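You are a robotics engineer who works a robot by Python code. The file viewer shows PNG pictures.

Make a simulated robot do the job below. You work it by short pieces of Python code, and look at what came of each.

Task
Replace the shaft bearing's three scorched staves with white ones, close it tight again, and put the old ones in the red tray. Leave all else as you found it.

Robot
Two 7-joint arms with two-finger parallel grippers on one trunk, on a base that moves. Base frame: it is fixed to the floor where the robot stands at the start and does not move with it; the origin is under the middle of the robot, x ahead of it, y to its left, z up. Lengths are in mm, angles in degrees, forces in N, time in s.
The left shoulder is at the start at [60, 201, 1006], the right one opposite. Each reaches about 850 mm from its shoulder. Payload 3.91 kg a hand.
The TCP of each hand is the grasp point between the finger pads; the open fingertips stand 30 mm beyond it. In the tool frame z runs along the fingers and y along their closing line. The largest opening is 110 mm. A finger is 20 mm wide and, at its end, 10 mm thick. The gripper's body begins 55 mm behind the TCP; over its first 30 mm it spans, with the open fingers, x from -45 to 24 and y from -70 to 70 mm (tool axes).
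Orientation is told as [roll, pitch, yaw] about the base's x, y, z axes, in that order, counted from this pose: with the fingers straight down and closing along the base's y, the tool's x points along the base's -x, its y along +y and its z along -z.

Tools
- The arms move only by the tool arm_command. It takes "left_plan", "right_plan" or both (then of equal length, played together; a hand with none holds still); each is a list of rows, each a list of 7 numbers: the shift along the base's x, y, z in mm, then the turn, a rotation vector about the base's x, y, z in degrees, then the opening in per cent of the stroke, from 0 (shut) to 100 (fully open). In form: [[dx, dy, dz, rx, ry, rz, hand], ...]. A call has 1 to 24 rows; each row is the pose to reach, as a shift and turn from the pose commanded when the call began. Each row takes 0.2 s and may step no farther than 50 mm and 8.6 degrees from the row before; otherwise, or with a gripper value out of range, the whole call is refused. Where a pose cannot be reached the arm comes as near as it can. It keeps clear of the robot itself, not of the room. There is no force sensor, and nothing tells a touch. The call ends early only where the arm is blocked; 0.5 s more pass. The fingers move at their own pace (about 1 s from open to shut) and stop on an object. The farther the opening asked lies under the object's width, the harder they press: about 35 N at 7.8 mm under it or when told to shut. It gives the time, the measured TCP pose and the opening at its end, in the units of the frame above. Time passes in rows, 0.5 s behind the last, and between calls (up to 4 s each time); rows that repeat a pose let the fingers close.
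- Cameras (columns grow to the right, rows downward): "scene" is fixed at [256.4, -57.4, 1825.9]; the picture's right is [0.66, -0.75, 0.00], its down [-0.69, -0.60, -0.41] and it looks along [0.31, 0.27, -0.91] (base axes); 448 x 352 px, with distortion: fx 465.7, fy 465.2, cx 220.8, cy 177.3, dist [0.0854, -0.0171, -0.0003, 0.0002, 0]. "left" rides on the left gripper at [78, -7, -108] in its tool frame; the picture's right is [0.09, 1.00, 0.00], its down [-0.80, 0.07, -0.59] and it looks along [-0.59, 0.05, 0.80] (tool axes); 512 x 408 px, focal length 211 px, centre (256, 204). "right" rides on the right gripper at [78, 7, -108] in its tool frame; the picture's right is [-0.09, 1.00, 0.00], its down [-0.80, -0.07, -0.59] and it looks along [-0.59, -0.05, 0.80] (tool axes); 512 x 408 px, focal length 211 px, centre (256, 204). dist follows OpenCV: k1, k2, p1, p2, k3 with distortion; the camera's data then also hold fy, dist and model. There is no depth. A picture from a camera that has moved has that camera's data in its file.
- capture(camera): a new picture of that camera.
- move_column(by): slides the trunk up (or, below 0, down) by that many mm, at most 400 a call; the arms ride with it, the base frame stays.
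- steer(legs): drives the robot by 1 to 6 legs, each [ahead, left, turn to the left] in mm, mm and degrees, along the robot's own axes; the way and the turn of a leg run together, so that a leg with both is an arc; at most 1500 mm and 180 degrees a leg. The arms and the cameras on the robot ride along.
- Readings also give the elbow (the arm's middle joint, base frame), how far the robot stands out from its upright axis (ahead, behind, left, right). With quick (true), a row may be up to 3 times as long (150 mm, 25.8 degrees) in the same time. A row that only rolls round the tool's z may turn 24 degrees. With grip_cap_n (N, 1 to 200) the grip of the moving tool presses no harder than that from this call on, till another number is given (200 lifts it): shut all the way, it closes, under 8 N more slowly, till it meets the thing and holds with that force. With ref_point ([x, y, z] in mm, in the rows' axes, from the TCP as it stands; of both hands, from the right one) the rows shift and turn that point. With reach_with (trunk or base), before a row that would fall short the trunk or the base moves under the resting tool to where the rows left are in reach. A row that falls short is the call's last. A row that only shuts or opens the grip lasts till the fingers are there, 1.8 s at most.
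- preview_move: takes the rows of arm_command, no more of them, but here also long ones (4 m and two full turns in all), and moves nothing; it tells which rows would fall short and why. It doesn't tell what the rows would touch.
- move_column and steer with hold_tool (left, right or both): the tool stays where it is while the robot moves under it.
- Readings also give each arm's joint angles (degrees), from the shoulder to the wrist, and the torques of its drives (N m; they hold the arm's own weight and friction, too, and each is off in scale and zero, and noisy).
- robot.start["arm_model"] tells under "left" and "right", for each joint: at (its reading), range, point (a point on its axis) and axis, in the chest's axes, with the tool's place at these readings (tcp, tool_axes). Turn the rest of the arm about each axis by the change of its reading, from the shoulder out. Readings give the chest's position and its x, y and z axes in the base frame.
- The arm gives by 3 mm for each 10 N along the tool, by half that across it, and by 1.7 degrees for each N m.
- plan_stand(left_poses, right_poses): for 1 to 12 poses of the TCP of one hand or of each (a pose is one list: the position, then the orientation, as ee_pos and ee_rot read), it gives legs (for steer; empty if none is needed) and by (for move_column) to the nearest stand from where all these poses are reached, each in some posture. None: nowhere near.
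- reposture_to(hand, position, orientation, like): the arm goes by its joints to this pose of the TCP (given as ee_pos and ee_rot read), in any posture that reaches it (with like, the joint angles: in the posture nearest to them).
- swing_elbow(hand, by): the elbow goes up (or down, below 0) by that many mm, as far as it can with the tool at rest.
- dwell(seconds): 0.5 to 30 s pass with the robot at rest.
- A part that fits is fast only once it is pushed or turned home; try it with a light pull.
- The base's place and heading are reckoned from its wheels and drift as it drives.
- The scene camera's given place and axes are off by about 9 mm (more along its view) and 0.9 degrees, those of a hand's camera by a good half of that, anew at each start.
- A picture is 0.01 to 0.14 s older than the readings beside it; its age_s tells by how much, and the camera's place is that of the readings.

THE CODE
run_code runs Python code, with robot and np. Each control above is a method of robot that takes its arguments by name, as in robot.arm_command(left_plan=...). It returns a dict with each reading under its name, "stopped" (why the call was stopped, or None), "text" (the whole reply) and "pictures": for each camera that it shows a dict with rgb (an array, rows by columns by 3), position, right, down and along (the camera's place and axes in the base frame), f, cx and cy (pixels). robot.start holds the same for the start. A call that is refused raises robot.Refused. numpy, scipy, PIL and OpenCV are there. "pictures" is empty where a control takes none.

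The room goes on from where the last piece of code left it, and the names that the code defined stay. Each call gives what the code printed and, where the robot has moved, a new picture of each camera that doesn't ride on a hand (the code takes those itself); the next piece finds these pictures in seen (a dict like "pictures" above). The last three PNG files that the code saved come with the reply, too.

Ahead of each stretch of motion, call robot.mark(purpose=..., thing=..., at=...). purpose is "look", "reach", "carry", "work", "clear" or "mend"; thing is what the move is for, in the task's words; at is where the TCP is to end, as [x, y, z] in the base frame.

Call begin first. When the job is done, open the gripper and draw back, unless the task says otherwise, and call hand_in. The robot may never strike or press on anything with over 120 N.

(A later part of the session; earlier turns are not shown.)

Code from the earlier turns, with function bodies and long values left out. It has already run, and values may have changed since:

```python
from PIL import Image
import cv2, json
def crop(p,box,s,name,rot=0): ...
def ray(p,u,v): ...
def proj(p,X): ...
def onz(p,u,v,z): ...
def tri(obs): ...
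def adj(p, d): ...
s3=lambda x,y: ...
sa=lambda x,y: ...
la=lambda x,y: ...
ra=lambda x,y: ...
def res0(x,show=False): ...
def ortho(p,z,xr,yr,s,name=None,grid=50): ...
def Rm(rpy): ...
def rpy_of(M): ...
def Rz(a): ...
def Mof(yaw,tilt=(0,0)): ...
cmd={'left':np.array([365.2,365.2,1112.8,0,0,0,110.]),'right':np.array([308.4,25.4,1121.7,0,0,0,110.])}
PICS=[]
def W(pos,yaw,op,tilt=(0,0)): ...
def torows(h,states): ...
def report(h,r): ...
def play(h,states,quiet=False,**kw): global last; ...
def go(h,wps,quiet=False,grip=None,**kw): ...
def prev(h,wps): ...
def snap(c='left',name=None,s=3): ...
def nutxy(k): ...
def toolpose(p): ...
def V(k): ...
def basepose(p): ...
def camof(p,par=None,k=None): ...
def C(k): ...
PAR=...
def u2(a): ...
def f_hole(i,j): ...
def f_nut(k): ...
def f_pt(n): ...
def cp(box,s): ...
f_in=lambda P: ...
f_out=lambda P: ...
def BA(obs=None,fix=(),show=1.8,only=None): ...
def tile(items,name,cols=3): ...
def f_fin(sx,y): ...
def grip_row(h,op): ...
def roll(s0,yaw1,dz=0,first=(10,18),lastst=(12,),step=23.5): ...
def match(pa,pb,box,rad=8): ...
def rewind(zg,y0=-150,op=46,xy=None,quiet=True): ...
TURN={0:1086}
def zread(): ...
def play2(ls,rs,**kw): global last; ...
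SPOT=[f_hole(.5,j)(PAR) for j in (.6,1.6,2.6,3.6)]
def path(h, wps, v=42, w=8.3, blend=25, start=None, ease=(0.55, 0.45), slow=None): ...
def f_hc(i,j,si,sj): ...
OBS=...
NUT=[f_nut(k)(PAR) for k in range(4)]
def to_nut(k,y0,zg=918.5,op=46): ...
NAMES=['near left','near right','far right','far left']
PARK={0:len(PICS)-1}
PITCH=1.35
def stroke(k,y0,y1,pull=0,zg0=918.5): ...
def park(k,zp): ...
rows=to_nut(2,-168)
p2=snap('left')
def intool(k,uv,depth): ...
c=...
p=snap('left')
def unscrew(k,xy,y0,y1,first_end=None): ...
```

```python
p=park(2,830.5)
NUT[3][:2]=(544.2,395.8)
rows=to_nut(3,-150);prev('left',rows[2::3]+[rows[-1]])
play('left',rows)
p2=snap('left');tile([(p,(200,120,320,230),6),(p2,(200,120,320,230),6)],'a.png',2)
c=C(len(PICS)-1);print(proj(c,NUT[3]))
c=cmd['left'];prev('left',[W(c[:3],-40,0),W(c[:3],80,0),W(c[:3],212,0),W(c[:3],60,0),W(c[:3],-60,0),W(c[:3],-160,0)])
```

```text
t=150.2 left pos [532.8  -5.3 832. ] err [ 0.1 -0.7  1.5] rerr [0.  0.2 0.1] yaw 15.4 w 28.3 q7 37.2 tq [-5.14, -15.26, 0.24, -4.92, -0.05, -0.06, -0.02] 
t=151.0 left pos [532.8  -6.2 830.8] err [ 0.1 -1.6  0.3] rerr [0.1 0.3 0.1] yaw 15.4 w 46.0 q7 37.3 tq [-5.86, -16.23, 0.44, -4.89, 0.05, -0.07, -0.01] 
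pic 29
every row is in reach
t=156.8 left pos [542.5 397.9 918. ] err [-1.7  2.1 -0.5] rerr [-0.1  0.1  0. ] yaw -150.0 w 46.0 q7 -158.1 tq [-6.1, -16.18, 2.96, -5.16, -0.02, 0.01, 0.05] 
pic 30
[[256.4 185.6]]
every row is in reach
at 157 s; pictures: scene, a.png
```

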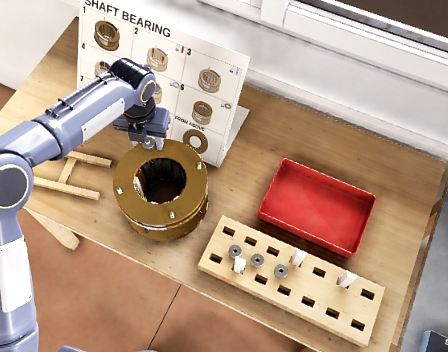

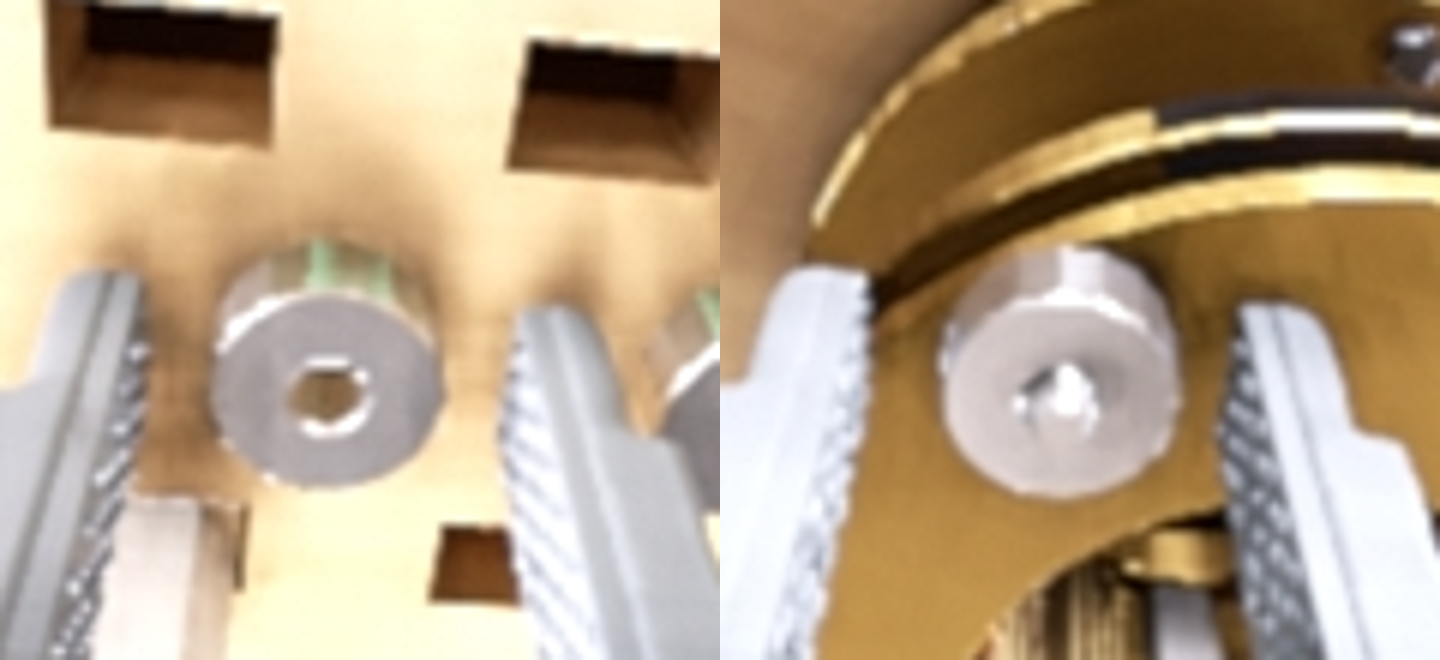

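```python
OBS.append(('p',30,f_nut(3),(256.8,185.5),.4,'nut3'))
print(onz(C(30),256.8,185.5,898.5))
unscrew(3,(544.5,395.5),-160,212)
```

```text
[544.5 395.6 898.5]
t=161.5 left pos [542.8 394.9 919.5] err [-1.7 -0.6 -0.4] rerr [-0.2  0.3  0.5] yaw 212.0 w 27.0 q7 168.4 tq [-7.04, -13.17, -2.81, -5.25, 0.53, -0.3, 0.06] 
pic 31
t=170.8 left pos [543.7 395.3 921.6] err [-0.8 -0.2  0.3] rerr [ 0.1 -0.1  0.1] yaw 212.0 w 28.4 q7 168.1 tq [-7.91, -15.1, -3.14, -5.71, 0.4, 0.27, 0.03] 
pic 32
turned 734.0 lag 0.3
t=179.9 left pos [543.6 395.4 923.7] err [-0.9 -0.1  1.1] rerr [0.2 0.1 0. ] yaw 212.0 w 29.1 q7 168.5 tq [-7.99, -12.78, -2.17, -4.61, 0.57, 0.23, 0.04] 
pic 33
turned 1106.0 lag 1.1
t=189.4 left pos [544.7 395.5 929.7] err [0.2 0.  0.7] rerr [0.  0.  0.2] yaw 212.0 w 26.8 q7 168.9 tq [-6.41, -13.94, -3.34, -5.13, 0.05, 0.11, 0.04] 
pic 34
turned 1478.0 lag 0.7
at 189 s; pictures: scene, a.png
```

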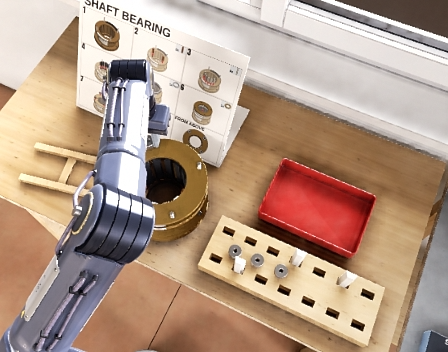

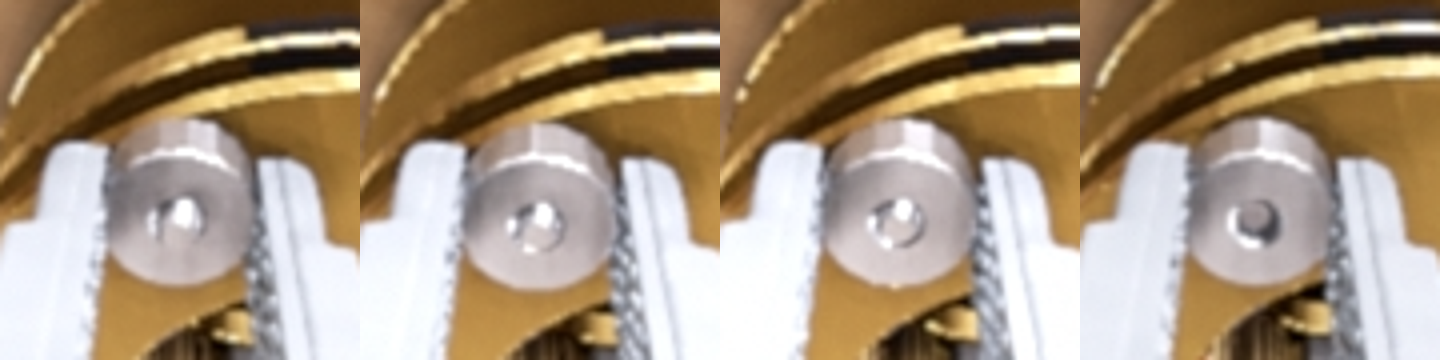

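```python
p=park(3,831.0)
crop(p,(130,90,380,240),5,'a.png')
crop(PICS[4],(210,0,445,160),6,'b.png')
crop(PICS[17],(0,0,300,210),5,'c.png')
```

```text
t=196.7 left pos [546.7 -58.3 833.1] err [-0.6 -0.9  2.1] rerr [-0.2  0.  -0.2] yaw 15.4 w 26.8 q7 39.5 tq [-5.46, -15.98, -0.34, -5.16, -0.13, -0.3, 0.04] 
t=197.5 left pos [546.4 -57.  831.4] err [-0.9  0.4  0.4] rerr [-0.1  0.2 -0.2] yaw 15.4 w 45.8 q7 39.5 tq [-6.4, -18.21, 0.0, -4.93, 0.03, -0.06, -0.01] 
pic 35
at 198 s; pictures: scene, a.png, b.png, c.png
```

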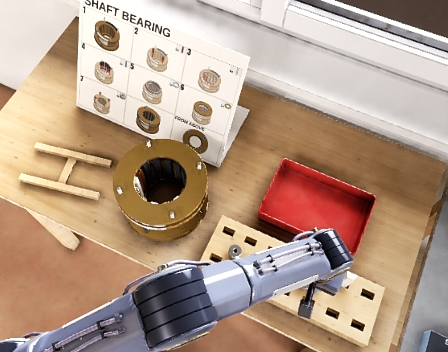

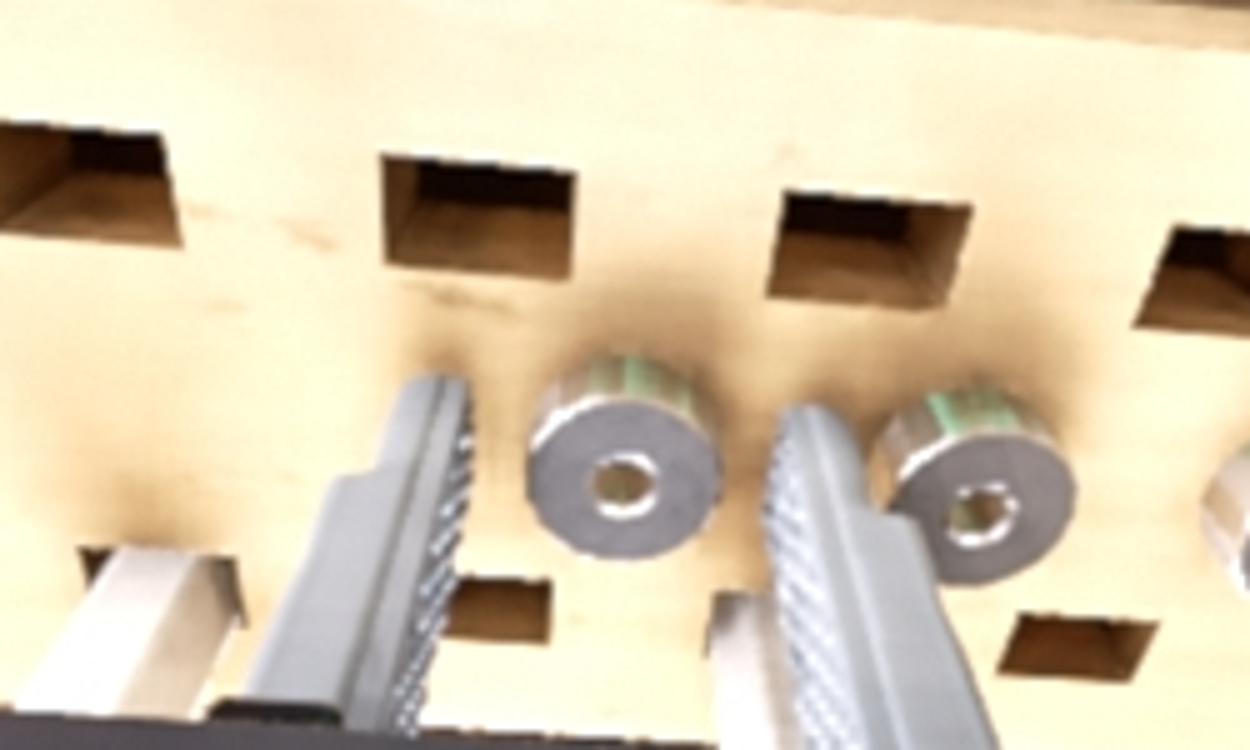

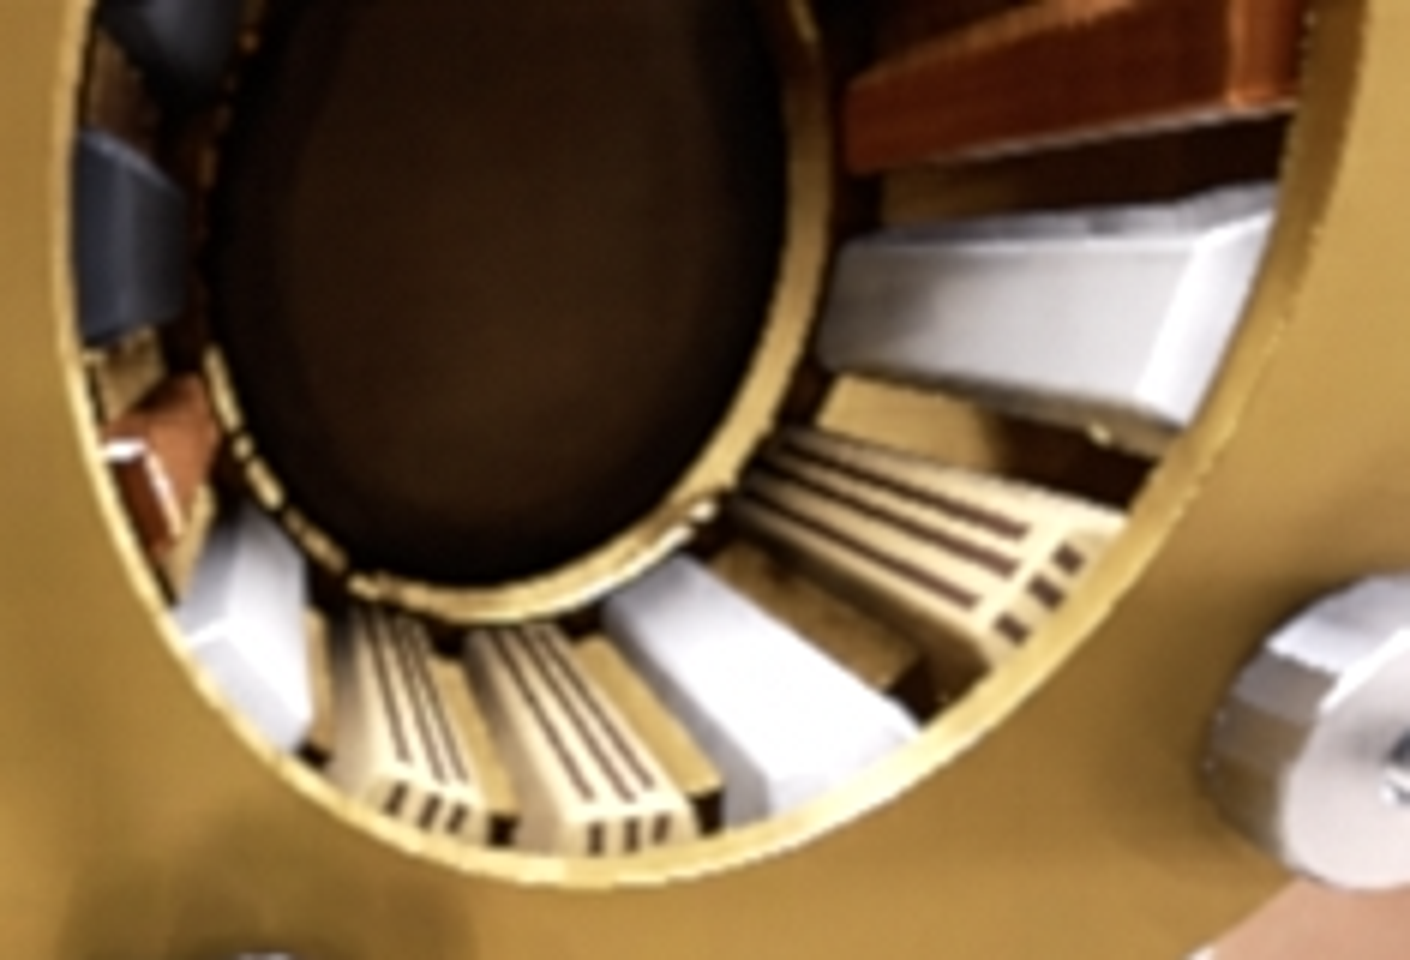

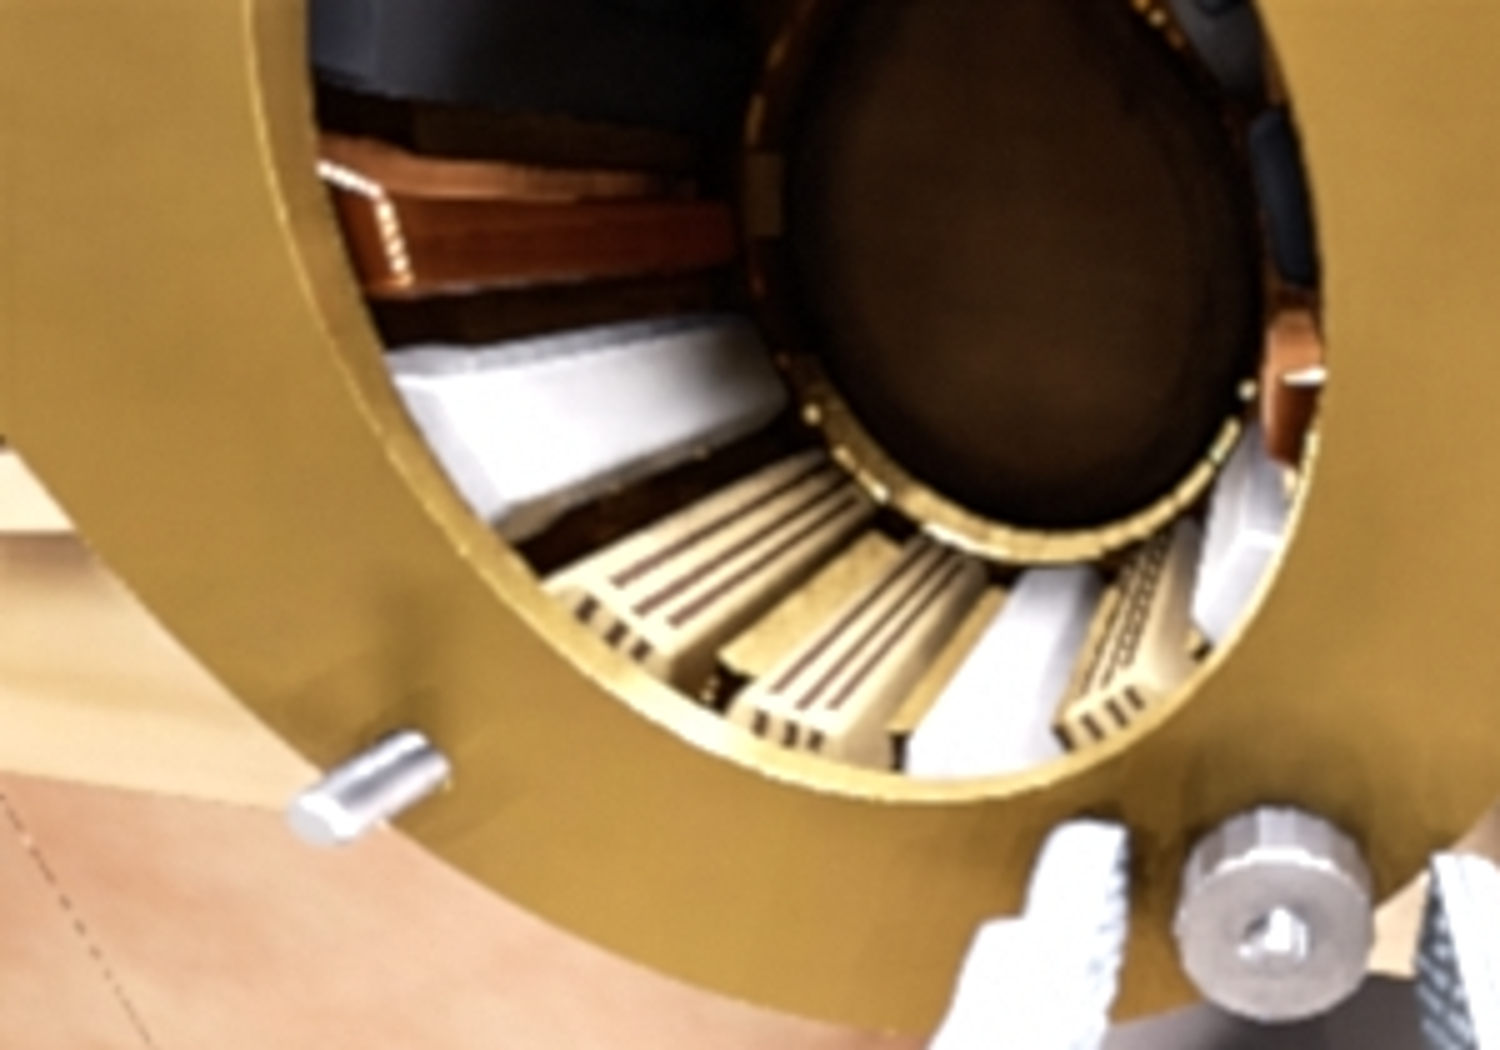

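```python
PAR['stv']=np.array([52.,876,6.5]);PAR['cth']=np.array([6.]);PAR['stud']=np.array([903.])
def sang(P,k): return P['nut'][3]+45+(k-2.5)*360/14
def f_sc(k,sg): return lambda P:np.r_[P['nut'][:2],P['stv'][1]]+P['stv'][0]*u2(sang(P,k))+sg*P['stv'][2]*u2(sang(P,k)+90)
c4=cp((210,0),6);c17=cp((0,0),5)
for k,a,b in [(5,(1140,403),(1200,232)),(3,(762,795),(895,712)),(0,(235,625),(310,722)),(2,(555,818),(682,800)),(1,(378,775),(478,795)),(4,(975,640),(1070,512))]:
    OBS+=[('p',4,f_sc(k,-1),c4(*a),1.2,'s%d-'%k),('p',4,f_sc(k,1),c4(*b),1.2,'s%d+'%k)]
for k,a,b in [(0,(440,378),(510,502)),(1,(578,580),(660,648)),(2,(752,700),(838,738)),(4,(1068,722),(1148,680))]:
    OBS+=[('p',17,f_sc(k,-1),c17(*a),1.2,'s%d-'%k),('p',17,f_sc(k,1),c17(*b),1.2,'s%d+'%k)]
f_inb=lambda P:(P['nut'][:2],P['cov'][0]-P['cth'][0],P['cov'][2])
for q in [(312,100),(385,350),(540,580),(720,712),(920,775),(1100,740)]: OBS.append(('c',17,f_inb,c17(*q),.8,'inb'))
for q in [(1290,130),(1180,430),(990,668),(760,823),(580,856)]: OBS.append(('c',4,f_inb,c4(*q),.8,'inb'))
for q in [(243,20),(300,290),(460,550),(700,745),(920,800),(1150,735),(1300,510),(1327,330)]: OBS.append(('c',17,f_in,c17(*q),.8,'in'))
for q in [(1368,40),(1280,350),(1050,690),(600,887),(250,770),(55,260)]: OBS.append(('c',4,f_in,c4(*q),.8,'in'))
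for q in [(70,530),(300,775),(600,950),(880,1030)]: OBS.append(('c',17,f_out,c17(*q),.8,'out'))
def f_stud(k): return lambda P:np.r_[f_nut(k)(P)[:2],P['stud'][0]]
OBS.append(('p',17,f_stud(0),c17(318,815),.6,'stud0'))
BA()
print([f_nut(k)(PAR) for k in range(4)])
```

```text
res 2 nut0 [251.6 166. ] [-0.27, 1.01]
  res 2 in [417.1  26.4] [-1.18]
  res 2 out [272.9 199.3] [1.57]
  res 1 out [282.5 110. ] [1.54]
  res 1 out [363.8 115. ] [-1.14]
  res 8 nut2 [ 57.7 230. ] [-2.03, -1.43]
  res 4 s5- [400.   67.2] [-0.69, 3.56]
  res 4 s5+ [410.   38.7] [1.47, 4.21]
  res 4 s3- [337.  132.5] [1.38, -3.1]
  res 4 s2- [302.5 136.3] [2.71, 0.0]
  res 4 s1+ [289.7 132.5] [2.0, 2.4]
  res 4 s4+ [388.3  85.3] [-0.17, 2.87]
  res 17 s0- [88.  75.6] [1.14, 4.02]
  res 17 s0+ [102.  100.4] [2.32, 2.28]
  res 17 s1+ [132.  129.6] [3.41, 2.17]
  res 4 in [385. 115.] [2.45]
  res 4 in [251.7 128.3] [3.65]
  res 17 out [ 60. 155.] [2.68]
dS [1.82, -3.76, 3.41, 0.32, 0.61, 0.2] +- [3.74, 4.44, 2.39, 0.24, 0.2, 0.11]
dL [0.78, -1.36, -7.35, -0.52, 0.17, -0.22] +- [0.28, 0.48, 0.81, 0.11, 0.08, 0.09]
dR [-3.19, 2.84, -5.14, 0.0, -0.03, -0.15] +- [1.77, 1.85, 1.32, 0.19, 0.18, 0.13]
rack [463.2, 123.14, 796.96, 15.58, 69.72, 54.86] +- [0.45, 0.39, 1.04, 0.12, 0.28, 0.16]
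nut [499.16, 316.73, 898.27, 150.28, 90.73] +- [0.27, 0.22, 0.79, 0.12, 0.22]
knot [350.43, 407.01, 757.44] +- [0.48, 0.42, 1.36]
bolt [411.16, 292.44, 779.97] +- [0.63, 0.87, 1.49]
cov [885.05, 104.02, 58.66] +- [0.84, 0.31, 0.19]
r1 [406.79, 449.04, 774.58] +- [0.59, 0.55, 2.19]
r2 [304.22, 622.34, 771.52] +- [1.01, 1.42, 2.13]
r3 [472.58, 481.93, 770.78] +- [0.61, 0.84, 2.94]
r4 [391.98, 442.38, 772.5] +- [0.65, 0.57, 2.26]
fin [9.52, 30.19, 0.57] +- [0.23, 0.52, 0.23]
hs [15.19, 26.14] +- [0.21, 0.23]
stv [54.39, 874.61, 7.08] +- [0.55, 1.41, 0.27]
cth [9.13] +- [0.43]
stud [903.28] +- [0.99]
rms 0.8615268740191682
[array([420.4, 361.7, 898.3]), array([454.2, 237.9, 898.3]), array([578. , 271.7, 898.3]), array([544.1, 395.5, 898.3])]
at 198 s; pictures: none, as the robot has not moved
```

```python
OBS=[o for o in OBS if not(o[5][0]=='s' and o[5][-1] in '+-')]
BC=PAR['nut'][:2].copy();BA_=PAR['nut'][3]
phi=BA_-45;YC=phi-90
GC=BC+81.0*u2(phi)[:2];print(GC,YC)
c=cmd['left']
robot.mark(purpose='reach',thing='cover of the shaft bearing',at=[float(GC[0]),float(GC[1]),908])
go('left',[W([c[0],c[1],935],15.4,46),W([510,170,975],YC,64),W([*GC,965],YC,64),W([*GC,935],YC,64)],blend=[22,70,25],slow=[35,48,48,20])
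p=snap('left','a.png')
def over(k,name,curves=(),pts=(),box=None,s=4,cam=None):
    c=C(k) if cam is None else cam;rgb=c['rgb'];box=box or (0,0,rgb.shape[1],rgb.shape[0]);off=.5 if 'dist' in c else 0
    im=Image.fromarray(rgb).crop(box);im=np.array(im.resize((int(im.width*s),int(im.height*s)),Image.BICUBIC))
    def px(X): return (proj(c,X)+off-box[:2])*s
    for cv,col in curves:
        for q in px(cv):
            if np.all(np.abs(q)<5000): cv2.circle(im,(int(round(q[0]*4)),int(round(q[1]*4))),5,col,-1,cv2.LINE_AA,2)
    for X,col in pts:
        q=px(X)[0]
        if np.all(np.abs(q)<5000): cv2.drawMarker(im,(int(round(q[0])),int(round(q[1]))),col,cv2.MARKER_CROSS,10,1)
    if name: Image.fromarray(im).save(name)
    return im
def circ(ce,z,r,n=120): a=np.linspace(0,2*np.pi,n,endpoint=False);return np.stack([ce[0]+r*np.cos(a),ce[1]+r*np.sin(a),np.full(n,z)],1)
k=len(PICS)-1
over(k,'b.png',[(circ(BC,885,104),(255,0,0)),(circ(BC,885,58.6),(255,0,0)),(circ(BC,877,58.6),(0,255,0))]+[(circ(f_nut(i)(PAR),903.3,4,12),(0,0,255)) for i in range(4)],box=(0,0,340,250),s=4.5);
```

```text
[477.8 394.9] 15.27522750951212
t=201.5 left pos [477.2 395.5 933.8] err [-0.6  0.6 -1.2] rerr [-0.1  0.1 -0.1] yaw 15.3 w 64.0 q7 -8.3 tq [-5.28, -11.75, 0.78, -5.29, -0.04, 0.08, 0.05] 
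pic 36
at 202 s; pictures: scene, a.png, b.png
```

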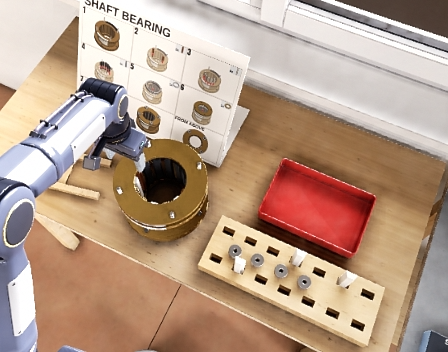

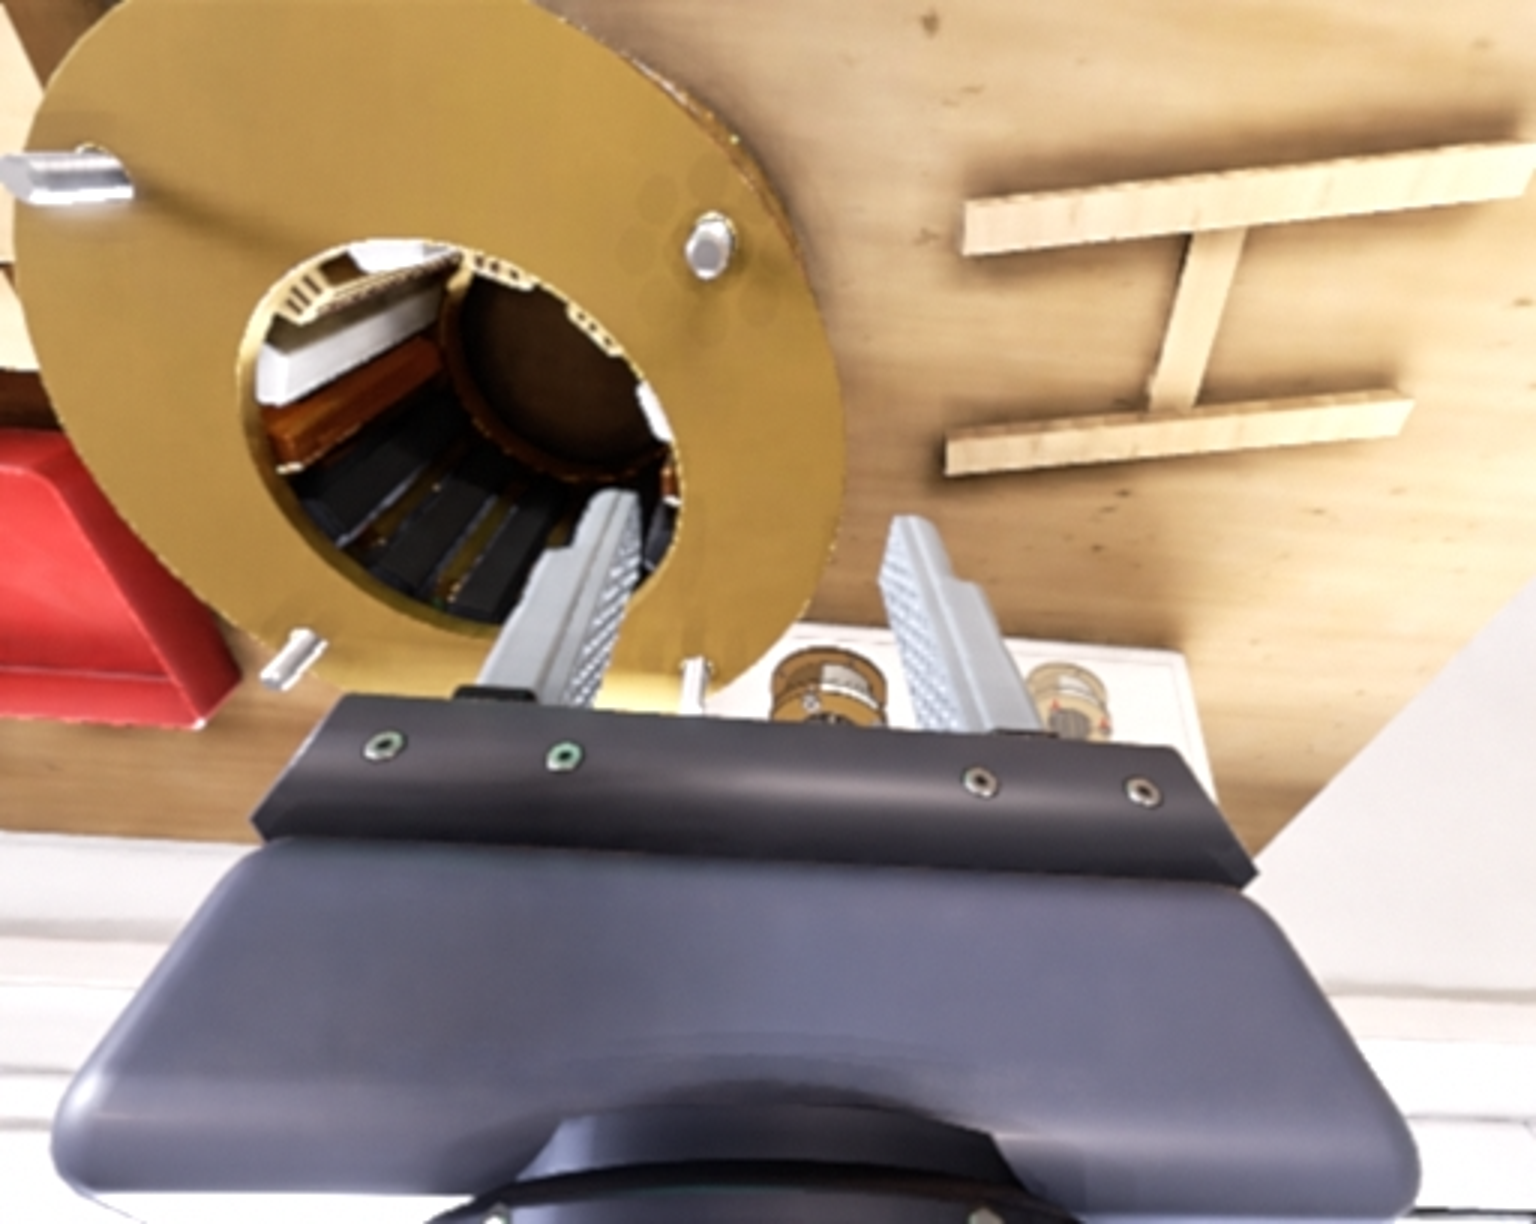

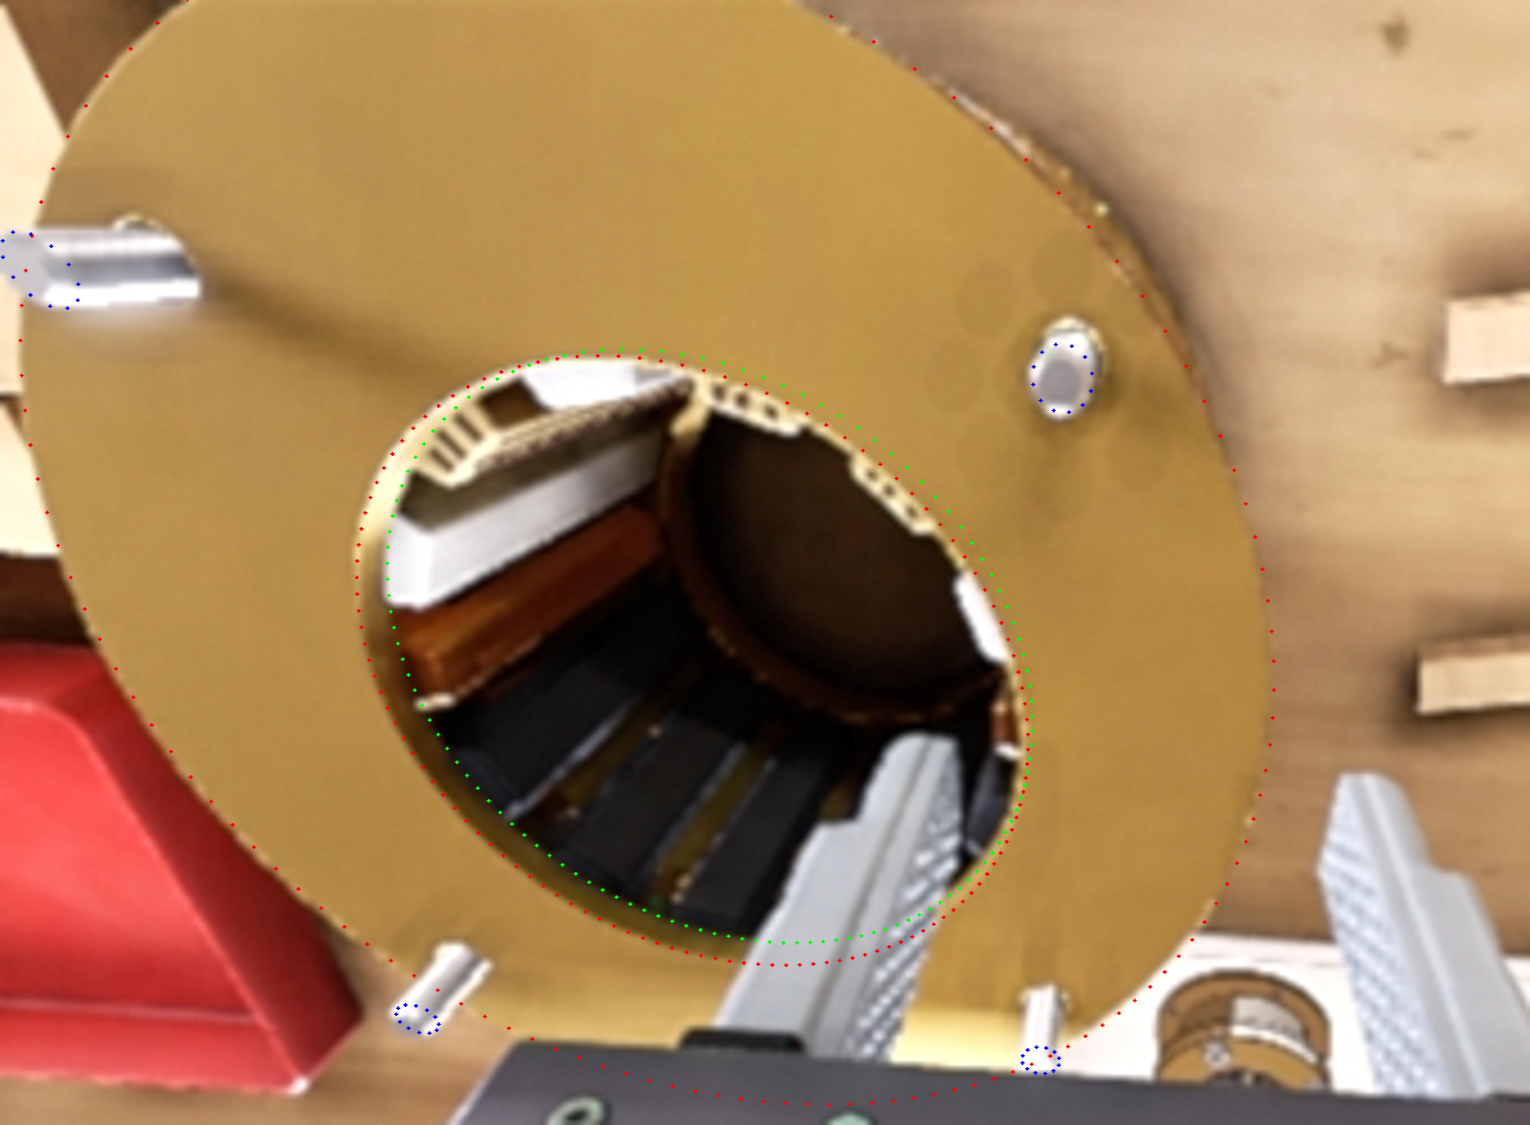

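```python
rows=path('left',[W([*GC,914],YC,64),W([*GC,908.6],YC,64)],slow=[12,4],blend=0,ease=None)
g=rows[-1].copy();g[6]=0
play('left',rows+[rows[-1],g])
p=snap('left','a.png');p['free']=False;KG=len(PICS)-1
```

```text
t=203.7 left pos [477.8 393.6 909.9] err [-0.  -1.3  1.3] rerr [-0.1 -0.   0. ] yaw 15.3 w 47.6 q7 -8.9 tq [-4.35, -11.42, 0.21, -3.97, -0.2, 0.32, 0.0] 
pic 37
at 204 s; pictures: scene, a.png
```

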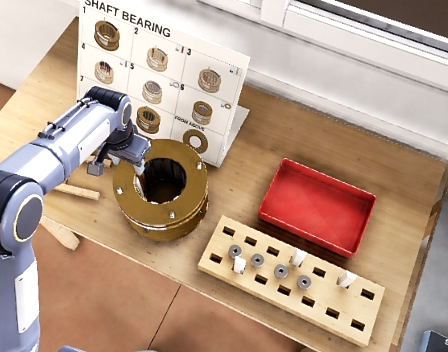

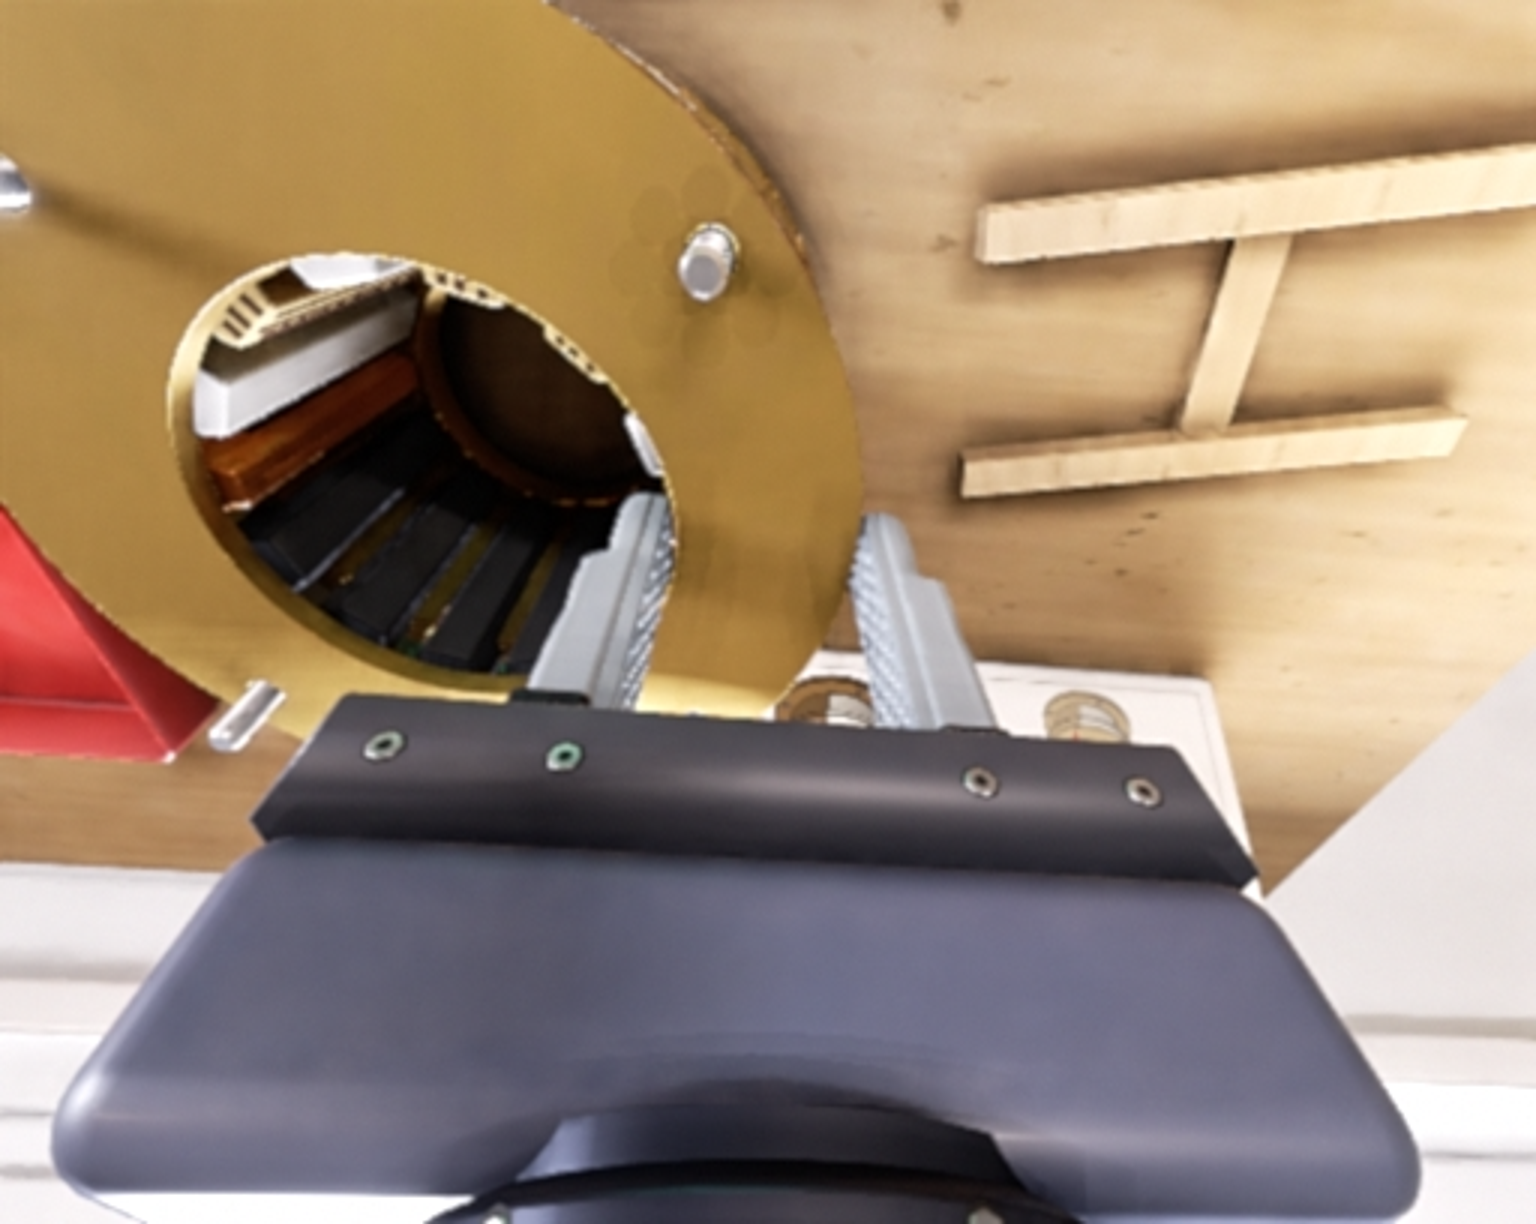

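```python
c36=cp((0,0),4.5)
for i,q in [(0,(1062,380)),(1,(40,270)),(2,(417,1018)),(3,(1040,1060))]: OBS.append(('p',36,f_stud(i),c36(*q),.6 if i!=1 else 1.,'stud%d'%i))
crop(PICS[37],(190,120,320,240),11,'a.png')
crop(PICS[37],(40,65,260,255),7,'b.png')
print(C(37)['t'],toolpose(PICS[37])[0])
```

```text
[478.  394.1 910.5] [478.2 394.7 911.1]
at 204 s; pictures: a.png, b.png
```

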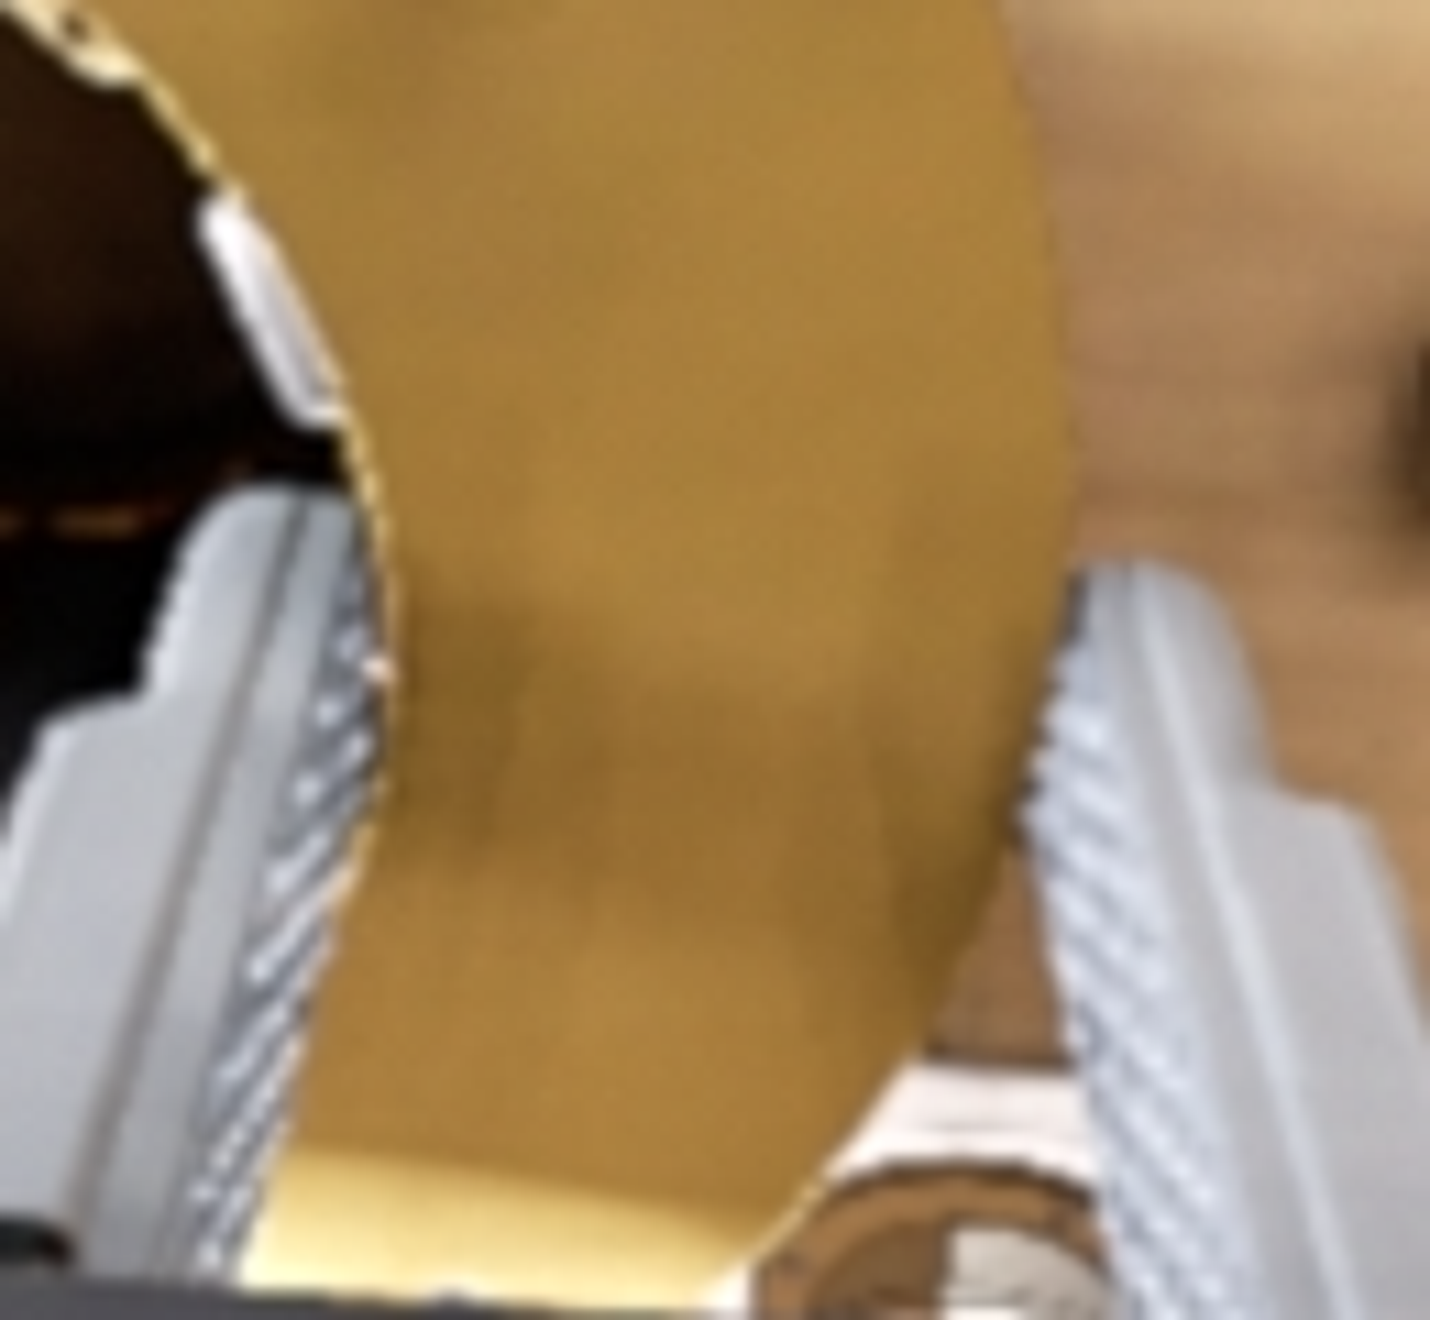

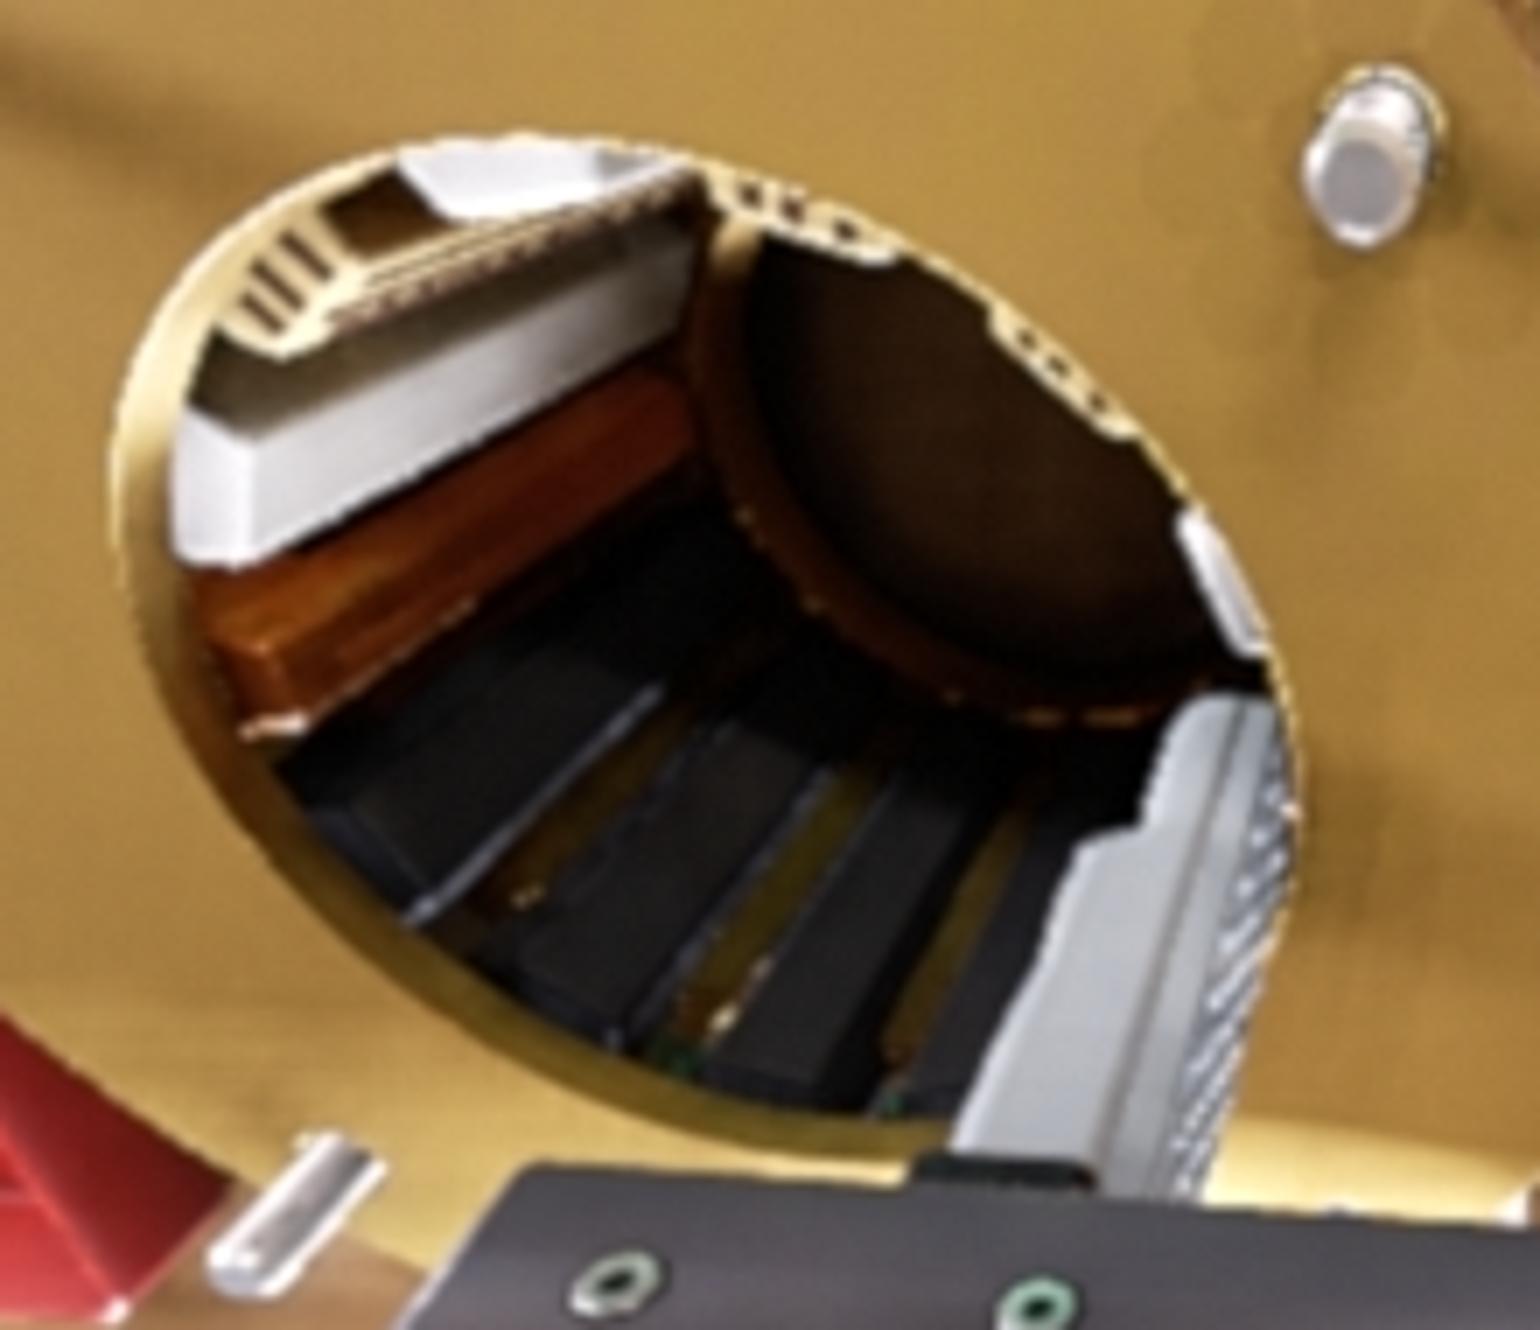

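```python
robot.mark(purpose='carry',thing='cover of the shaft bearing, to the wooden rest',at=[374.,634.,803.])
c=cmd['left']
go('left',[W([c[0]+.1,c[1]-.4,921],YC,0)],v=3.5)
p=snap('left','a.png');p['free']=False
for b in [(60,90,130,150),(200,130,225,160),(0,165,30,200),(170,0,270,90)]: print(b,match(PICS[37],p,b) if b[0]>8 and b[1]>8 else None)
```

```text
t=204.9 left pos [478.  395.6 917. ] err [ 0.1  1.1 -4. ] rerr [ 1.   0.6 -0.1] yaw 15.3 w 47.6 q7 -7.8 tq [-6.27, -17.0, 0.72, -8.41, 0.42, 0.03, 0.02] 
pic 38
(60, 90, 130, 150) (3.7, -1.49, 0.96)
(200, 130, 225, 160) (0.97, -1.06, 0.95)
(0, 165, 30, 200) None
(170, 0, 270, 90) None
at 205 s; pictures: scene, a.png
```

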